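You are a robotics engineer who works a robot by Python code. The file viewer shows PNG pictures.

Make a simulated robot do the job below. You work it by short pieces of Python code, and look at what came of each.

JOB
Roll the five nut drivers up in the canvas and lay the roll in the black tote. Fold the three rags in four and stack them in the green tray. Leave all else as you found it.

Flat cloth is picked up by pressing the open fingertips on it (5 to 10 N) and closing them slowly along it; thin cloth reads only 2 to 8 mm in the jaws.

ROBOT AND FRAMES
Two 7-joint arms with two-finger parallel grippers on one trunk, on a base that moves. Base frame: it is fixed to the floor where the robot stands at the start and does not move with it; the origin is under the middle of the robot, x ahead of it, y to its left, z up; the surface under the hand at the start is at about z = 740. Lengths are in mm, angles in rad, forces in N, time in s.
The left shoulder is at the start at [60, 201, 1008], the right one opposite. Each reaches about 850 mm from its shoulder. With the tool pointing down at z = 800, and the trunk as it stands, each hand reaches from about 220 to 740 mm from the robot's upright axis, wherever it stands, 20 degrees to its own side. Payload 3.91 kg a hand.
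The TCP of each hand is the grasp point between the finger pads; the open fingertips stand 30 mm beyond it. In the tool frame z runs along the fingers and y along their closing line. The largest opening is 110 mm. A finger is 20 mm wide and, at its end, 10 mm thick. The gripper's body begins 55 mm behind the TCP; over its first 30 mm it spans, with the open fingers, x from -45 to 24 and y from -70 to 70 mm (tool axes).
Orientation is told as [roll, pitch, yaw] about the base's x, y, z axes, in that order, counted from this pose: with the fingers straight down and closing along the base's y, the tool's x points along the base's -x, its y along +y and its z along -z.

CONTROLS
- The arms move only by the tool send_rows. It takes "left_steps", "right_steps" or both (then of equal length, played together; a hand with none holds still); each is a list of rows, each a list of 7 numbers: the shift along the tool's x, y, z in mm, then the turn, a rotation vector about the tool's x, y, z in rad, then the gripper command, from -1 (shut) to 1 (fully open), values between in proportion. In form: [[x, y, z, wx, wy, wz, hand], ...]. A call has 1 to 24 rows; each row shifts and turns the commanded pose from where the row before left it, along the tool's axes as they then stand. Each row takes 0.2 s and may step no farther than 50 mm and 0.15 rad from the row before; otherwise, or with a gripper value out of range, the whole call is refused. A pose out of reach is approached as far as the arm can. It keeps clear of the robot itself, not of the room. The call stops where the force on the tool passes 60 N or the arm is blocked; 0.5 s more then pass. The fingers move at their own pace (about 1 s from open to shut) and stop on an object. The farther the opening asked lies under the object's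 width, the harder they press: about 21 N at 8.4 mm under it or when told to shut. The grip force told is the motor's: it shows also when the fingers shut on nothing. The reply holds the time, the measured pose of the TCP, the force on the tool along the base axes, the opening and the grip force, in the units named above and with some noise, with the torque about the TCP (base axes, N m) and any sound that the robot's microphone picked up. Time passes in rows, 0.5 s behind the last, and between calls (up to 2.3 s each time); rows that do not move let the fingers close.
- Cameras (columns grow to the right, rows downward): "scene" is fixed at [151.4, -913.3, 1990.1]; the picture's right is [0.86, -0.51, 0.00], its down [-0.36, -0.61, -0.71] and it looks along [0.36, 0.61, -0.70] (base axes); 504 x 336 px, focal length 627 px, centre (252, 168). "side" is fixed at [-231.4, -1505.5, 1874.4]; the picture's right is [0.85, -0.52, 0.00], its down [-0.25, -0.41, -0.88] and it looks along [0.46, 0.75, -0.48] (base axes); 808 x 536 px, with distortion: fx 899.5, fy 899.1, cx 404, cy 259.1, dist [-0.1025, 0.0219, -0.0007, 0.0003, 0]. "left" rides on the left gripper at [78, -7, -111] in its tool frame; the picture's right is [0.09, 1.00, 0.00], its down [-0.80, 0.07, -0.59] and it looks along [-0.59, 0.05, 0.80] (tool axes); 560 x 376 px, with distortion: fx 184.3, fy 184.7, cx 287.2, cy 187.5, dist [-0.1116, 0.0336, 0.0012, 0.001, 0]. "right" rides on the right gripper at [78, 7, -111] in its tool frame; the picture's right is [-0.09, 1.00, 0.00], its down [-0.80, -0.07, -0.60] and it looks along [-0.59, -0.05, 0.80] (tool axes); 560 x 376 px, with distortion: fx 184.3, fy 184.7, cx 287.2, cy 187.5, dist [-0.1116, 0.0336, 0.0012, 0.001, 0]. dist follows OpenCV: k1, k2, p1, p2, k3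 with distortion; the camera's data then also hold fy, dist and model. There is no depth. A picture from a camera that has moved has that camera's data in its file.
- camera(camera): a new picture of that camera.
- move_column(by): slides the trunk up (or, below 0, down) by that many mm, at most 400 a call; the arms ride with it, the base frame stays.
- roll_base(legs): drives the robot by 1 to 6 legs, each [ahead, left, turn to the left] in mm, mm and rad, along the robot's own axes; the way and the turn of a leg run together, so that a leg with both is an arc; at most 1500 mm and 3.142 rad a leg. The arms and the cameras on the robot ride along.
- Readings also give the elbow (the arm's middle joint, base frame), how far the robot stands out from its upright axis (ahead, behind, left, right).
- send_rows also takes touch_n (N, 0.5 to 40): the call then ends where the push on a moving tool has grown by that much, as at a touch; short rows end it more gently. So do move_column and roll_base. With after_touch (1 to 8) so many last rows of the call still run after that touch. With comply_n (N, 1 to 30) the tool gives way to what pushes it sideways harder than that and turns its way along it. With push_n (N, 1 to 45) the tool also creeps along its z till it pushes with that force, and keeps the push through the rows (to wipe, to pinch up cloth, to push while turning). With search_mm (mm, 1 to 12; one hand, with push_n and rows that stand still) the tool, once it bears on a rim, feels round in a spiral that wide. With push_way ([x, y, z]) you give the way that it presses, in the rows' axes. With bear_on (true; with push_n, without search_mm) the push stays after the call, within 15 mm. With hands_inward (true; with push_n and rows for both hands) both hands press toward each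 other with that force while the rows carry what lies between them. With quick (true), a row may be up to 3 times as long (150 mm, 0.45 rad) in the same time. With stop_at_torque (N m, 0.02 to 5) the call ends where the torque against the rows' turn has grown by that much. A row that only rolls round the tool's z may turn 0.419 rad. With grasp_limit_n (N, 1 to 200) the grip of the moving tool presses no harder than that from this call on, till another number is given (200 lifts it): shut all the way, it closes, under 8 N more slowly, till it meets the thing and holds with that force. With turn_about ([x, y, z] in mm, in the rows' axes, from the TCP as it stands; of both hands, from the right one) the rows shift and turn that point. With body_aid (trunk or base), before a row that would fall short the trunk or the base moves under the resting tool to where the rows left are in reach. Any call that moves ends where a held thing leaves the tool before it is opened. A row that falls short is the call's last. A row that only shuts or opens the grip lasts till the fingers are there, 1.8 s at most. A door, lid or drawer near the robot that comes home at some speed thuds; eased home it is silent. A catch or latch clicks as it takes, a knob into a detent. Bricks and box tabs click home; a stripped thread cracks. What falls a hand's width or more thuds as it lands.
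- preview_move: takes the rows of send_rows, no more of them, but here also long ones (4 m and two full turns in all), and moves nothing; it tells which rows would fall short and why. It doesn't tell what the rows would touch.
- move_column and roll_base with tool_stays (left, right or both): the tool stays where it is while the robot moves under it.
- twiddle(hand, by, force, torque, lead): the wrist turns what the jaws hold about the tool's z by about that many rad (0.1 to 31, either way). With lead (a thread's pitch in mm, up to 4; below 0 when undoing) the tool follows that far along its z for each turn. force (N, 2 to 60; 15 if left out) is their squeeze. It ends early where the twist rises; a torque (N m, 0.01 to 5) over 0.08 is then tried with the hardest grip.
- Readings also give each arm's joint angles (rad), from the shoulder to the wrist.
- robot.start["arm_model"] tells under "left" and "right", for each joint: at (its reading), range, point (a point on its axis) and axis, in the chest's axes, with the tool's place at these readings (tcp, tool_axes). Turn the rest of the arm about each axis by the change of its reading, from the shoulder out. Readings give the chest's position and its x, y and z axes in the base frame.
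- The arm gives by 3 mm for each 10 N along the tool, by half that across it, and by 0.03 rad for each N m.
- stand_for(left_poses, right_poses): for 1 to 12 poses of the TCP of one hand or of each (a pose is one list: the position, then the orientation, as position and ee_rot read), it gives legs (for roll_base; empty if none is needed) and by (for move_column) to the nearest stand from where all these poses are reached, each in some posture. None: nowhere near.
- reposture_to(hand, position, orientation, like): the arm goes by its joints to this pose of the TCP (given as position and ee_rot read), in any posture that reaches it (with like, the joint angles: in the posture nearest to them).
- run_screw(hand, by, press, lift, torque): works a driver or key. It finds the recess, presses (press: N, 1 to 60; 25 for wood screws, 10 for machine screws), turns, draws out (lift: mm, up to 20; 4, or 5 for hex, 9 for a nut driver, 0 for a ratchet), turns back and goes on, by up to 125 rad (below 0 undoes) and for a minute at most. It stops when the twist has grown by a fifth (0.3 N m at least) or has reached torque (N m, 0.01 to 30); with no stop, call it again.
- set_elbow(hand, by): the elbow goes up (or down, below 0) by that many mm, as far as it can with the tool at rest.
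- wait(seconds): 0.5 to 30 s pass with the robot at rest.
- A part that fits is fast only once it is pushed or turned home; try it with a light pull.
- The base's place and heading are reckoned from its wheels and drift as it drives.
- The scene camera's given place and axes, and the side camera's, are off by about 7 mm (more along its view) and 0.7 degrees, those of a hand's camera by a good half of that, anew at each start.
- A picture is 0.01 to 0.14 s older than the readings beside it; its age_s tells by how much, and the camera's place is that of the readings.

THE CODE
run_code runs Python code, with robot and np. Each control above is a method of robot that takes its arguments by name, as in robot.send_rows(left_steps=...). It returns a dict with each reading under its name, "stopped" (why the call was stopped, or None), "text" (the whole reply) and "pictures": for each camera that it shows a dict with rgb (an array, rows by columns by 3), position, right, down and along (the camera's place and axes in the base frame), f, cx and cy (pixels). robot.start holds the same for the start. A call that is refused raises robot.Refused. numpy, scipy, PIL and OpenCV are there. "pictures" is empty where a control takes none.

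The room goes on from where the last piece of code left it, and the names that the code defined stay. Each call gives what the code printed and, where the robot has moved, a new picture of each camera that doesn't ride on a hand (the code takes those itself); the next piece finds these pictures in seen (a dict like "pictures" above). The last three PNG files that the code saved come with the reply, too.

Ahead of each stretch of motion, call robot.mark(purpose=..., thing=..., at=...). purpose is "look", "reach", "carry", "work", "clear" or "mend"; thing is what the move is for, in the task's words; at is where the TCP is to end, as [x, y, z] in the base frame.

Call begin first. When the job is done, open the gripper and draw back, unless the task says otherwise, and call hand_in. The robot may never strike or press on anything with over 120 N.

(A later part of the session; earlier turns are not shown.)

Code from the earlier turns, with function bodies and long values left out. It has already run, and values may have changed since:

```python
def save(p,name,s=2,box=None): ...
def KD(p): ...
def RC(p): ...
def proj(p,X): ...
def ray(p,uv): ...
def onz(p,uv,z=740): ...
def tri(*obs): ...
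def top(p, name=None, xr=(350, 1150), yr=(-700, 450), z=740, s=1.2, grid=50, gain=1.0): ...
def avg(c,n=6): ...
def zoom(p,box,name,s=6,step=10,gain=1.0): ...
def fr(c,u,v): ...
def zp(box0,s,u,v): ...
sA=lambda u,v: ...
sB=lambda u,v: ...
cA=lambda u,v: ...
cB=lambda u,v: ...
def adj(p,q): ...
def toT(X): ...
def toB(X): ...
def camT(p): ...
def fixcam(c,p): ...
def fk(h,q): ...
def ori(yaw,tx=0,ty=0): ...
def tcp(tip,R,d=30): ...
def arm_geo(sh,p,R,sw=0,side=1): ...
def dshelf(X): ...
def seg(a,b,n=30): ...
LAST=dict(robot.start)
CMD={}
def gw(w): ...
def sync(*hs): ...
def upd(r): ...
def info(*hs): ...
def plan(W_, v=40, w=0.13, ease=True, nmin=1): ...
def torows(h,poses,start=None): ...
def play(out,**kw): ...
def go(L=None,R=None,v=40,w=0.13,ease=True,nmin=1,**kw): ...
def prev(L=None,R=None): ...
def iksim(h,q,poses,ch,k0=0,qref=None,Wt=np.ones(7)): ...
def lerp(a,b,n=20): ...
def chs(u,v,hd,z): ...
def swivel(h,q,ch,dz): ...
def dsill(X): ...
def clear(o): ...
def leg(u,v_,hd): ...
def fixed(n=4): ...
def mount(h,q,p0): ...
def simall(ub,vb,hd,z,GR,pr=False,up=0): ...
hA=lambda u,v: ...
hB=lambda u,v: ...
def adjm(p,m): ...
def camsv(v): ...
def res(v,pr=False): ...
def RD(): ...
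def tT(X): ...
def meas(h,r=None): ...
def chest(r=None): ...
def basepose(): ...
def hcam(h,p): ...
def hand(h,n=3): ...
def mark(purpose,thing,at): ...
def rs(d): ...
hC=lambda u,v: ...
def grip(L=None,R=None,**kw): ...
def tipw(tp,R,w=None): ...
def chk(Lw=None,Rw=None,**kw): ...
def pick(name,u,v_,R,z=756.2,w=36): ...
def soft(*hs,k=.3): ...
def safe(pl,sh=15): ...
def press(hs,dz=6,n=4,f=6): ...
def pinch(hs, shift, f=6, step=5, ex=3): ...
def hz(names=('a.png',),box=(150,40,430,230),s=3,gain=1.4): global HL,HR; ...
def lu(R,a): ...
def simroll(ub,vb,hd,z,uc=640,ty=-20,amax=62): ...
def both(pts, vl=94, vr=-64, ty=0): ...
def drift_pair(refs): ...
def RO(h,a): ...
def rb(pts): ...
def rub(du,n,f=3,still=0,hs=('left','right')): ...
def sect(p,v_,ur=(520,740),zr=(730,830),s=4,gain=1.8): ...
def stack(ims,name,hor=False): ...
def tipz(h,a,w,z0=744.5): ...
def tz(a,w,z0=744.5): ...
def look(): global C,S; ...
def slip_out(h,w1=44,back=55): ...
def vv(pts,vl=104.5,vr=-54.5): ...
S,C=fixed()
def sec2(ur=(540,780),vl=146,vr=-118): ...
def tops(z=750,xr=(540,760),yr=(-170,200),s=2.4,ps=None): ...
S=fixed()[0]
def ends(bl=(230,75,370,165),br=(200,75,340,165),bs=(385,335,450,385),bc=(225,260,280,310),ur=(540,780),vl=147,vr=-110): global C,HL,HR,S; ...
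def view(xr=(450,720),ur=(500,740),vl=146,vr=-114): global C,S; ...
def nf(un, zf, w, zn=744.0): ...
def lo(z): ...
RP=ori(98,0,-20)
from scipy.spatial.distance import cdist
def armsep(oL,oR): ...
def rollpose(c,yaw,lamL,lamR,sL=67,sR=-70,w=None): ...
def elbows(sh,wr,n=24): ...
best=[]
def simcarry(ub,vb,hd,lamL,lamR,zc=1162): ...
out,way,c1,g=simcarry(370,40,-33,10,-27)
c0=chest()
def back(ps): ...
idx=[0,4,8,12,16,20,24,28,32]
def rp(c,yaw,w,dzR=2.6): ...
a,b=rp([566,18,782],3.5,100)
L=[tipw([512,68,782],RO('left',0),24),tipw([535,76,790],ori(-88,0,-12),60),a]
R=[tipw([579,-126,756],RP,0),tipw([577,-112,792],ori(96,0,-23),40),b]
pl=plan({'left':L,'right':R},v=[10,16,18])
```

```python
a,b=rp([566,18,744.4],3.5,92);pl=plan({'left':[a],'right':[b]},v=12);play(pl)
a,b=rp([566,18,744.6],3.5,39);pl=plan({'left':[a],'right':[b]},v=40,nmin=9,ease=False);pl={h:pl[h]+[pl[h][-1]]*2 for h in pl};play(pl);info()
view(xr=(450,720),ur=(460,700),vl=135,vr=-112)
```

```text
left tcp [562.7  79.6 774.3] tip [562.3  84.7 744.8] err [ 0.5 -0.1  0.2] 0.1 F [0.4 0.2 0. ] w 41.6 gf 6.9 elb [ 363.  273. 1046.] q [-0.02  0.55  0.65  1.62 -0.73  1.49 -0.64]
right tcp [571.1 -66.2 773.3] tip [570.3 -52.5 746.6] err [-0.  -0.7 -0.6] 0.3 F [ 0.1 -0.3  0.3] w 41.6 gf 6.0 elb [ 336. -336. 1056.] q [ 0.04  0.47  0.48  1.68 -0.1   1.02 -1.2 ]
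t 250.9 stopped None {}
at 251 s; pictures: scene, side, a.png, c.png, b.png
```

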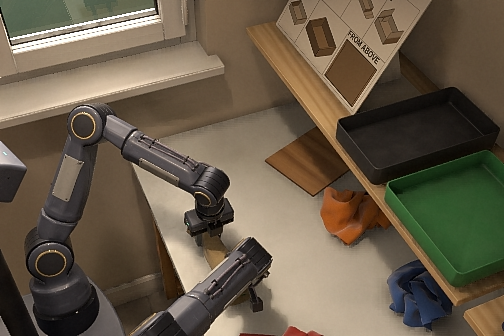

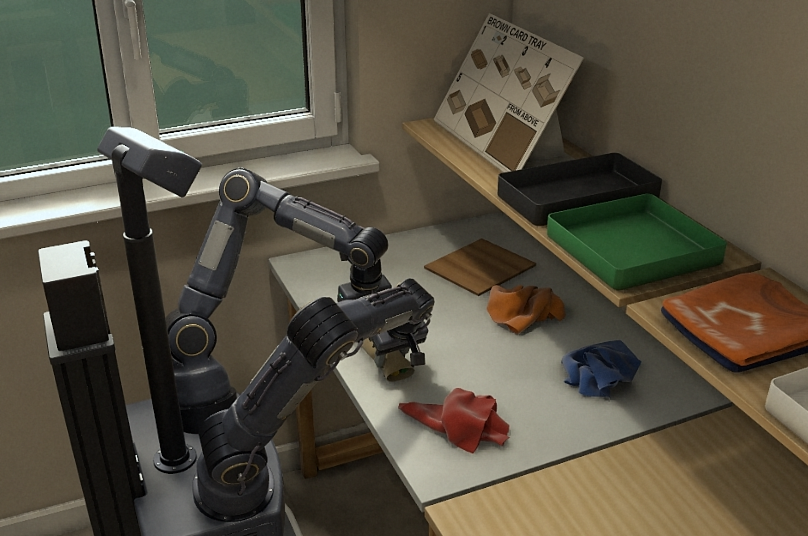

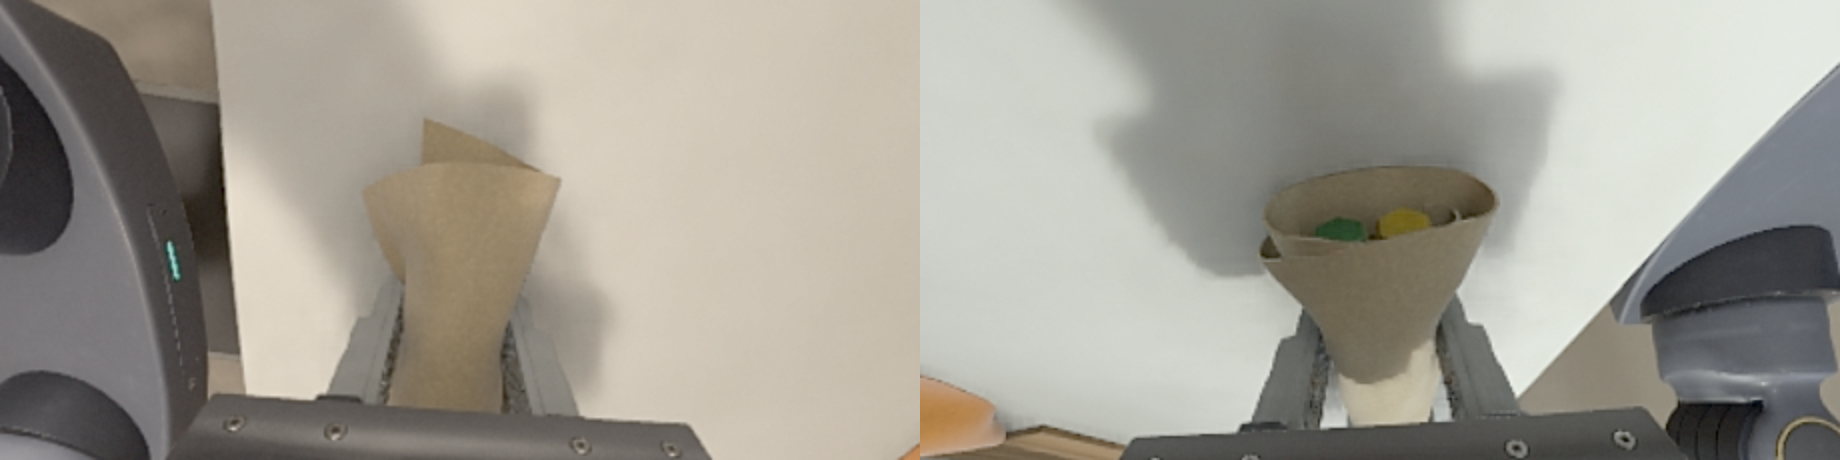

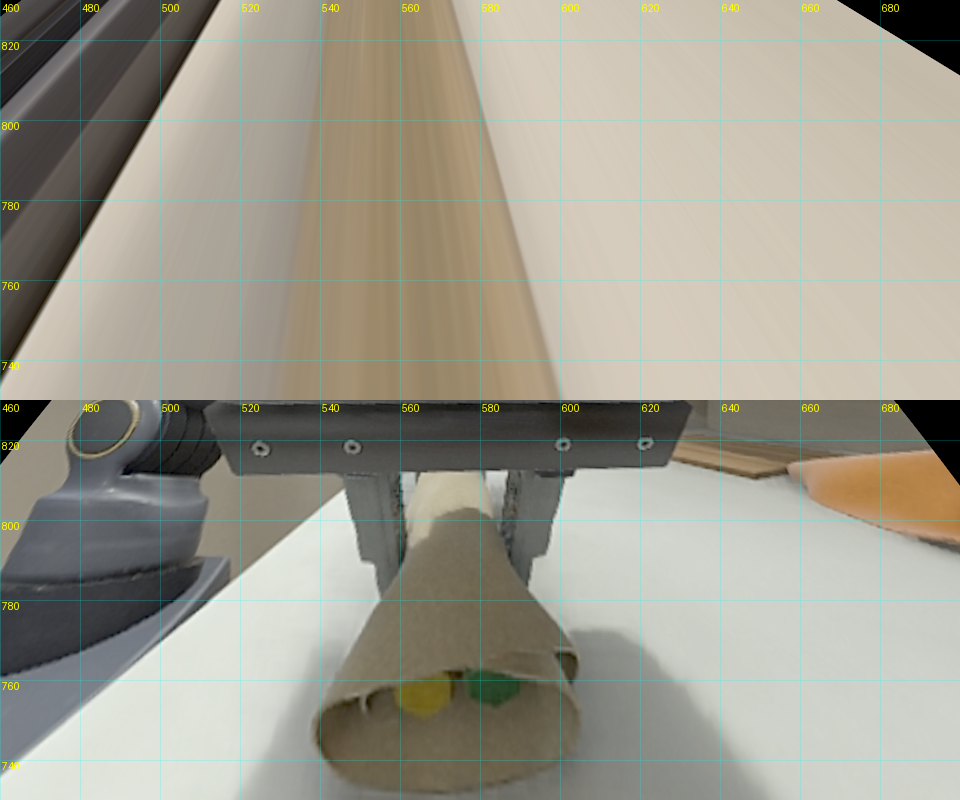

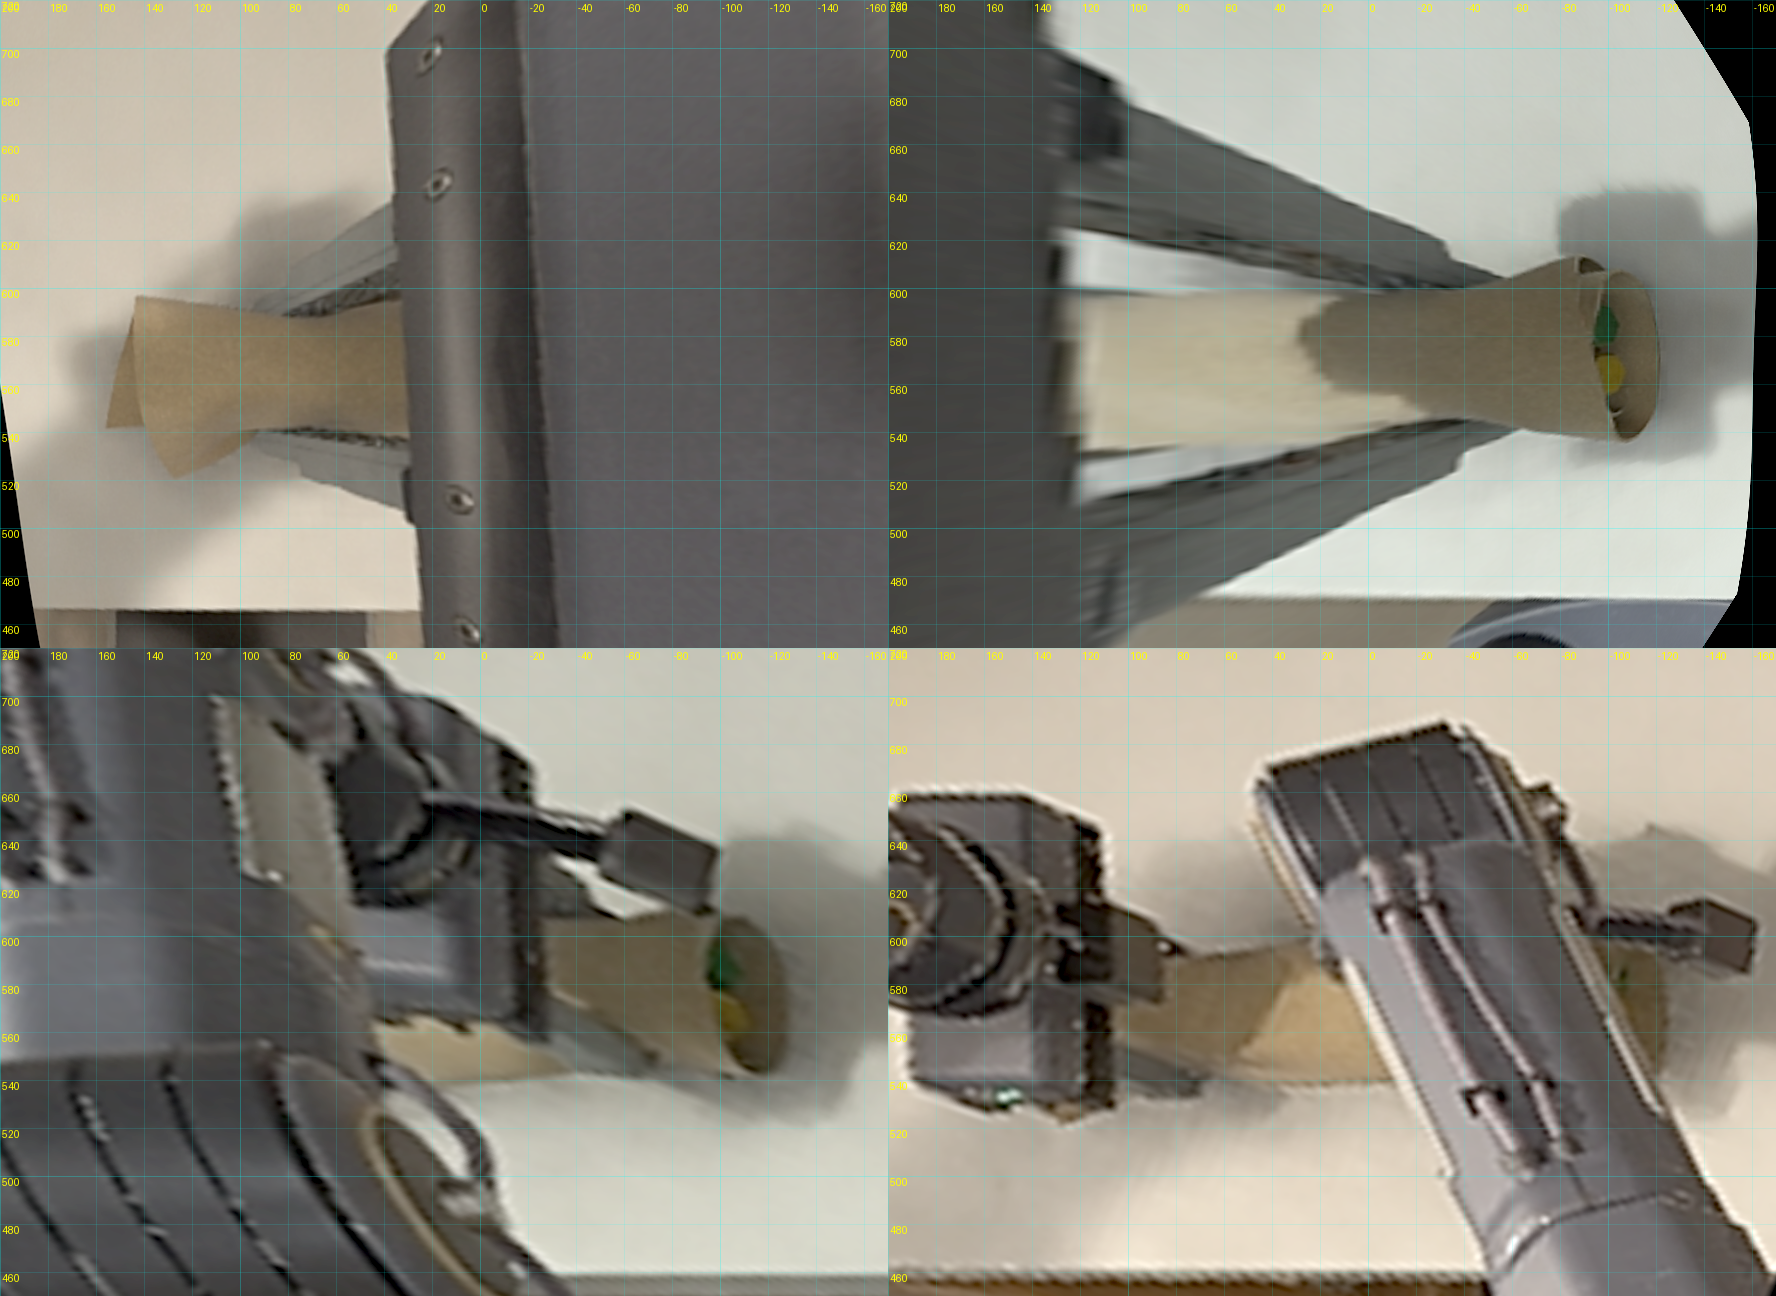

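```python
mark('carry','roll',[566,18,820])
a,b=rp([566,18,800],3.5,None);pl=plan({'left':[a],'right':[b]},v=10);play(pl);info()
view(xr=(450,720),ur=(460,700),vl=135,vr=-112)
stack([zoom(S,(340,300,440,400),'c.png',8,0,1.6),zoom(C,(170,200,270,320),'c.png',7,0,1.4)],'c.png',True)
```

```text
STOP stopped in row 4 (left hand): the held thing left the tool; the commanded pose is now the measured one
left tcp [562.2  79.9 804.2] tip [561.8  85.1 774.7] err [0. 0. 0.] 0.0 F [-0.1 -0.  -0.4] w 38.1 gf 0.2 elb [ 354.  272. 1052.] q [-0.03  0.52  0.66  1.56 -0.7   1.56 -0.67]
right tcp [569.9 -66.  803.7] tip [569.1 -52.4 777. ] err [0. 0. 0.] 0.0 F [ 0.2  0.  -1. ] w 41.1 gf 5.2 elb [ 325. -335. 1061.] q [ 0.03  0.43  0.49  1.62 -0.08  1.11 -1.18]
t 252.0 stopped stopped in row 4 (left hand): the held thing left the tool; the commanded pose is now the measured one {}
at 253 s; pictures: scene, side, a.png, b.png, c.png
```

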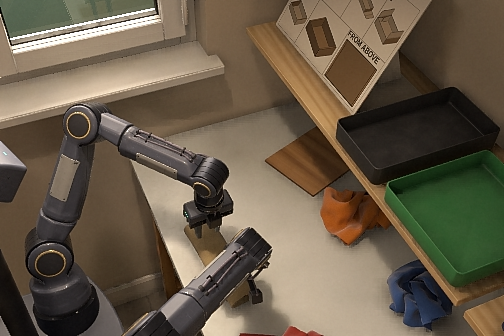

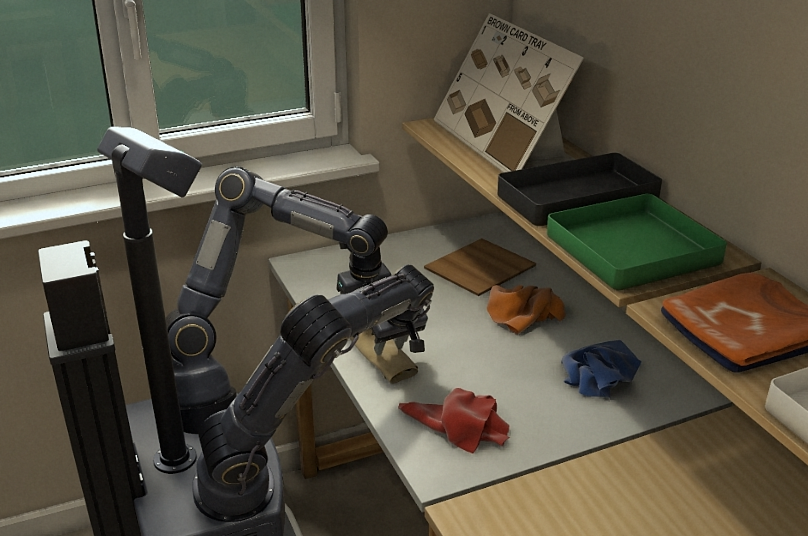

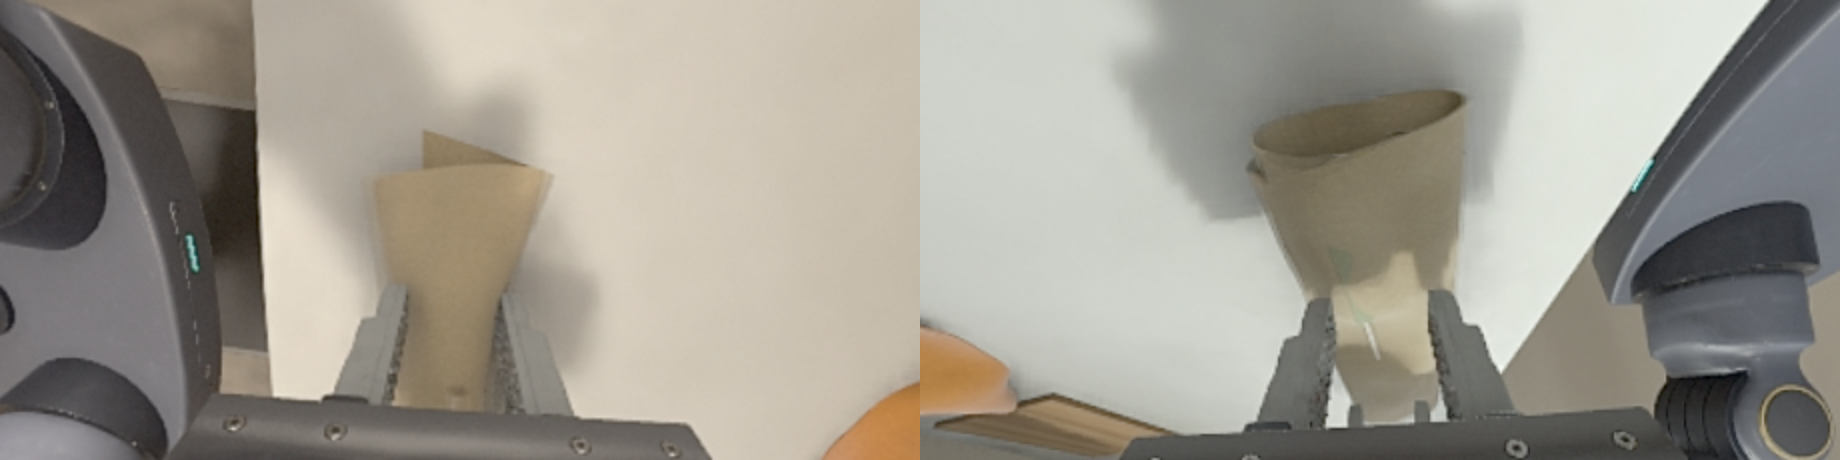

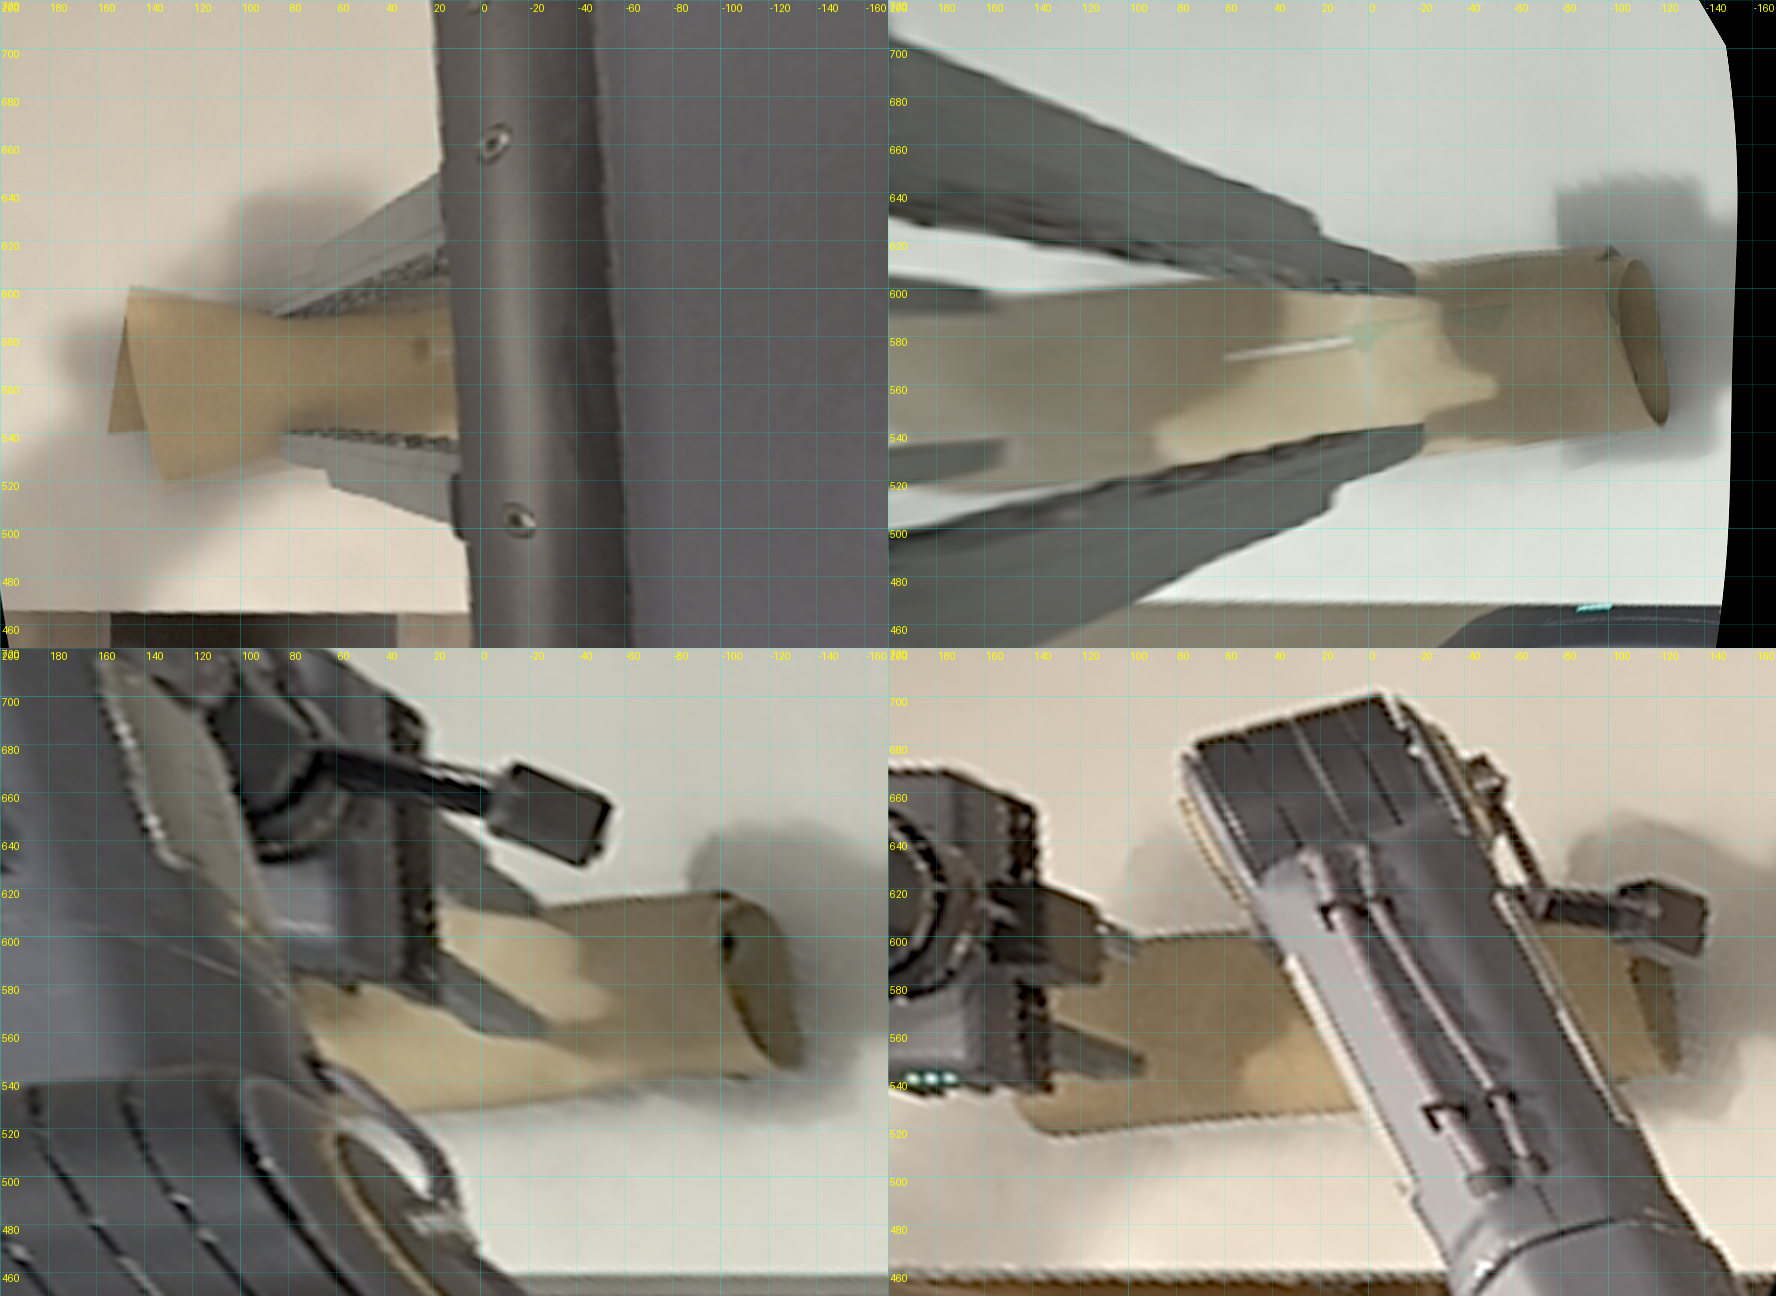

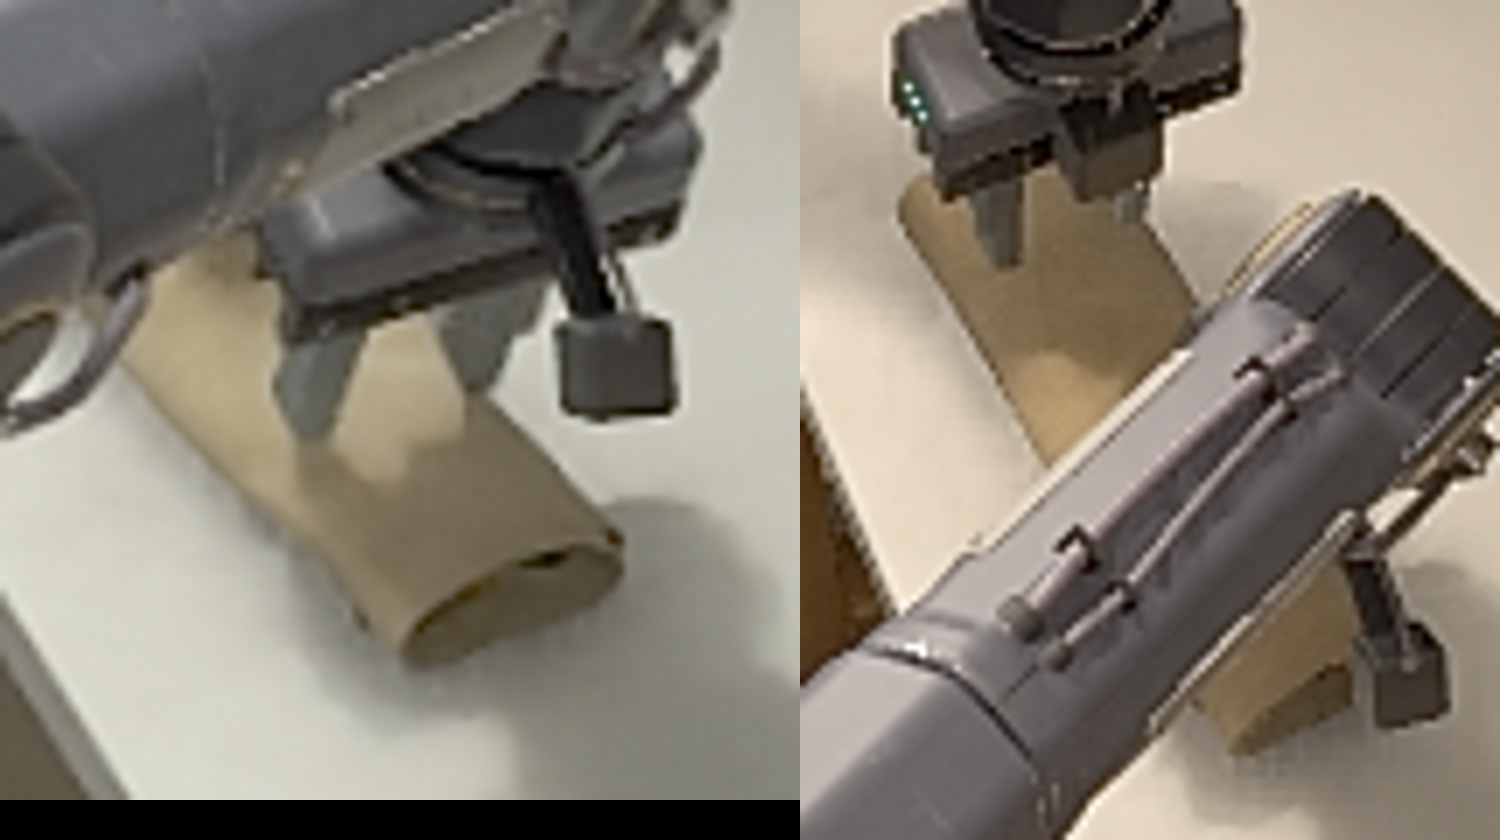

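```python
view(xr=(450,720),ur=(460,700),vl=135,vr=-112)
stack([zoom(S,(340,300,440,400),'c.png',8,0,1.6),zoom(C,(170,200,270,320),'c.png',7,0,1.4)],'c.png',True)
```

```text
at 253 s; pictures: a.png, b.png, c.png
```

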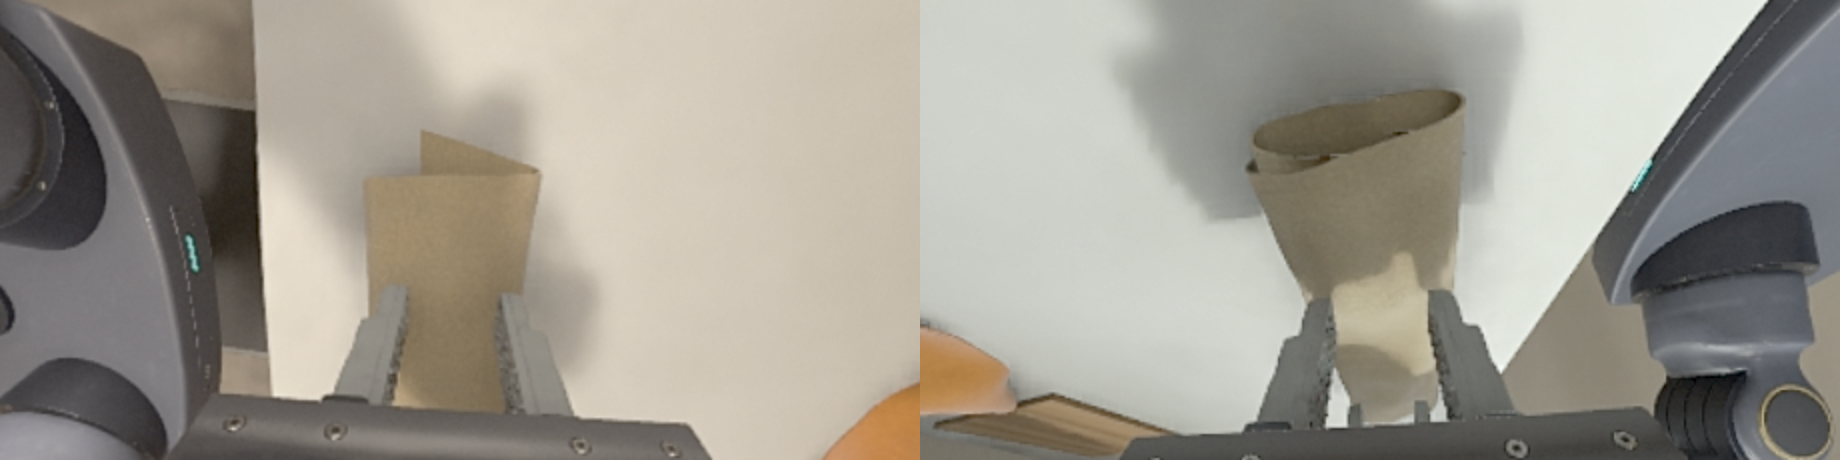

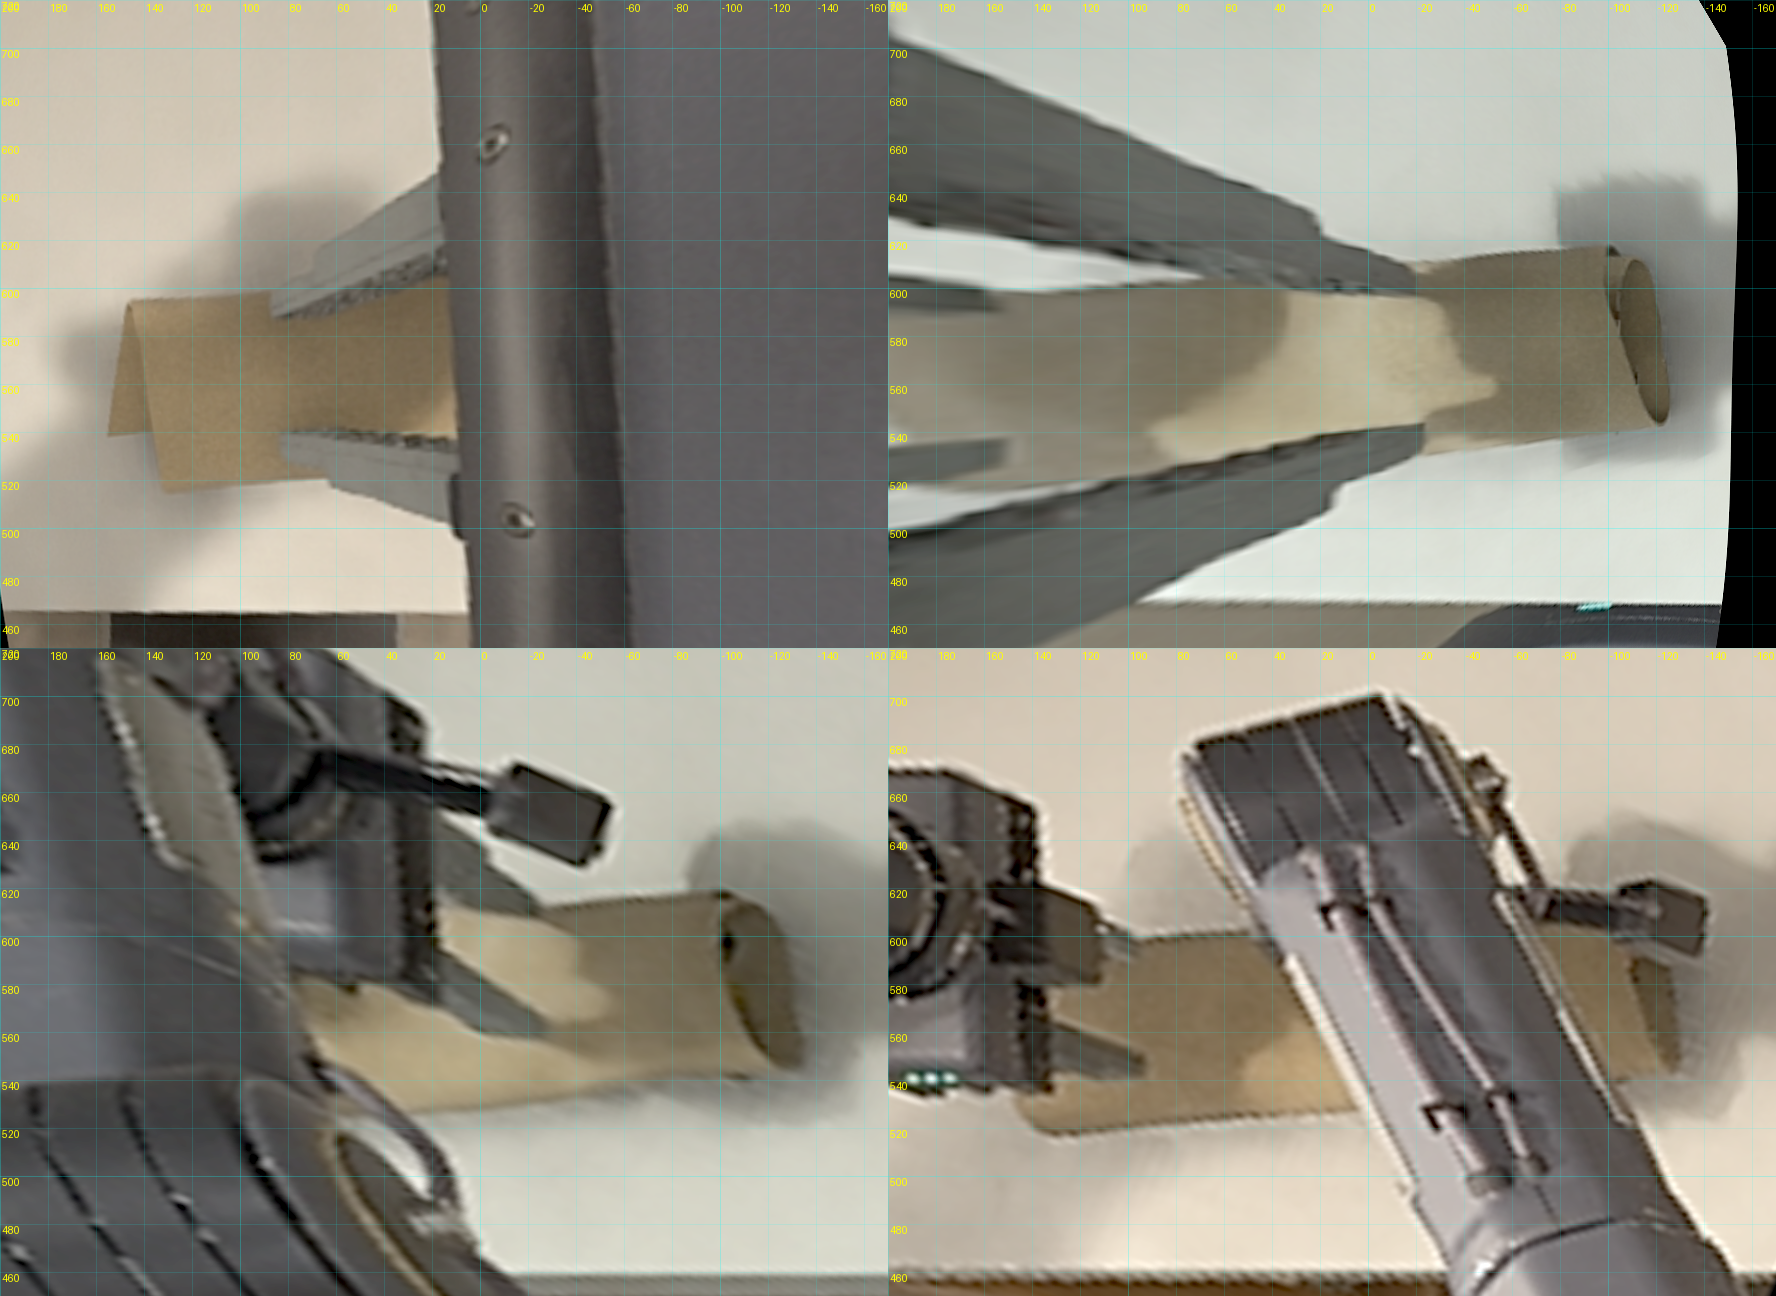

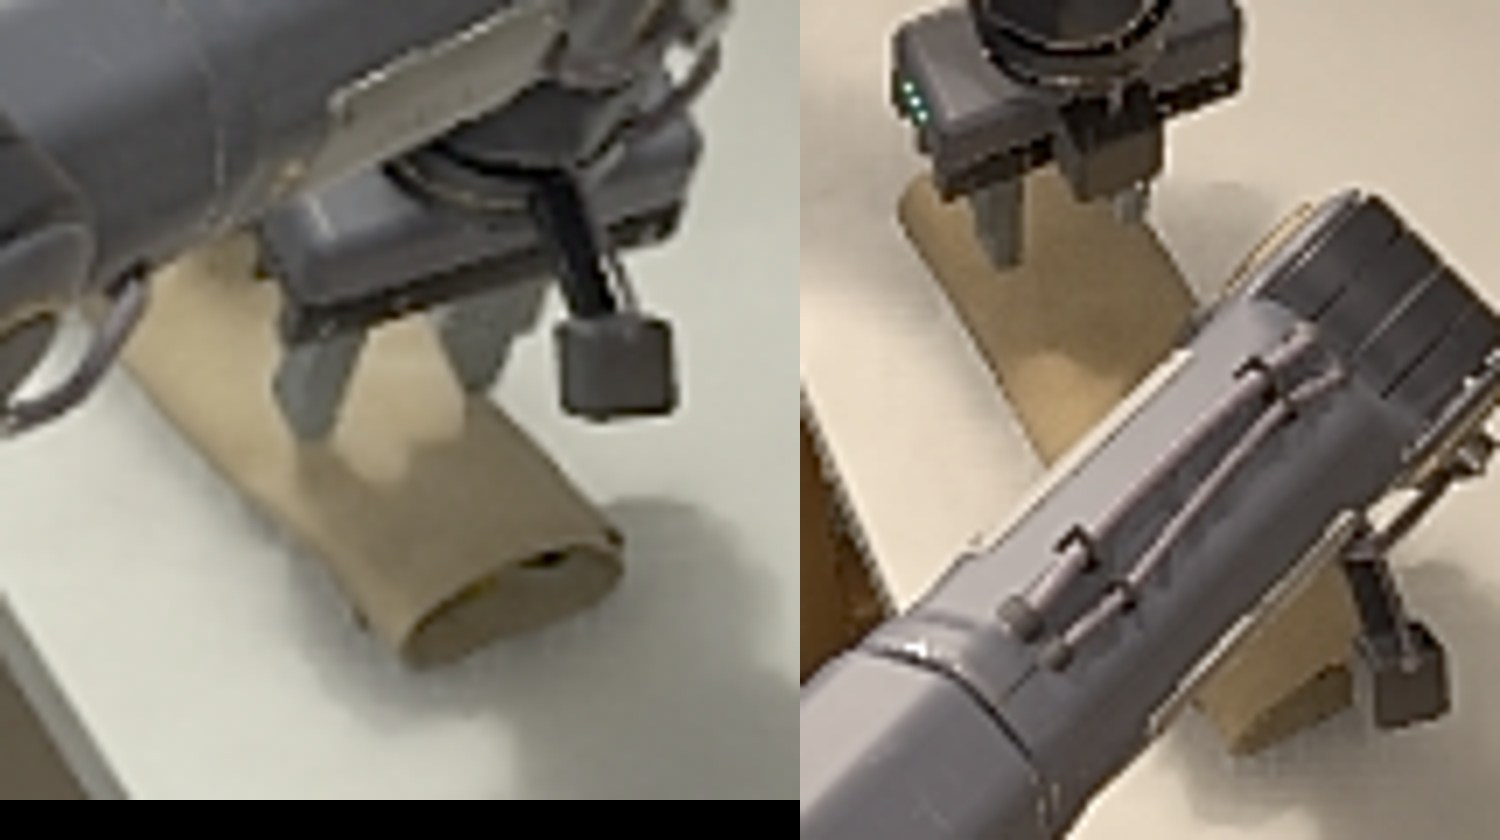

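```python
mark('mend','roll',[566,18,794])
def rq(z,w,c=(565.5,18),yaw=5):
    return rp([c[0],c[1],z+1.7],yaw,w,2.8)
P=[rq(773,70),rq(768,96),rq(743,94)]
pl=plan({'left':[p[0] for p in P],'right':[p[1] for p in P]},v=[1,2.5,10]);play(pl);info()
P=[rq(743.5,76),rq(750,47),rq(757,38),rq(761.5,27),rq(763,10),rq(763.3,0)]
pl=plan({'left':[p[0] for p in P],'right':[p[1] for p in P]},v=[.3,1.6,3,2,.6,.15],ease=False);pl={h:pl[h]+[pl[h][-1]]*2 for h in pl};print(len(pl['left']));play(pl);info()
view(xr=(450,720),ur=(460,700),vl=135,vr=-112)
```

```text
left tcp [559.8  79.6 774.2] tip [559.4  84.8 744.7] err [-0.3  0.  -0. ] 0.1 F [ 0.2  0.4 -0.2] w 95.9 gf 0.0 elb [ 360.  273. 1048.] q [-0.02  0.54  0.64  1.63 -0.72  1.48 -0.61]
right tcp [572.7 -65.1 774.2] tip [571.4 -51.4 747.5] err [-0.1  0.2 -0. ] 0.2 F [ 0.3 -0.2  0.3] w 96.1 gf 0.3 elb [ 339. -335. 1054.] q [ 0.04  0.48  0.48  1.66 -0.1   1.04 -1.22]
t 254.9 stopped None {}
17
left tcp [560.2  80.1 794.3] tip [559.7  85.1 764.7] err [ 0.1  0.5 -0.2] 0.2 F [ 0.2 -0.4 -1. ] w 23.1 gf 21.1 elb [ 354.  272. 1052.] q [-0.03  0.52  0.64  1.59 -0.7   1.53 -0.64]
right tcp [572.5 -64.8 793.9] tip [571.4 -51.3 767.1] err [-0.3  0.5 -0.6] 0.2 F [ 0.2 -0.5 -0.1] w 22.0 gf 20.9 elb [ 333. -334. 1058.] q [ 0.03  0.46  0.49  1.62 -0.09  1.1  -1.2 ]
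t 264.0 stopped None {'heard': 'thud'}
at 264 s; pictures: scene, side, a.png, c.png, b.png
```

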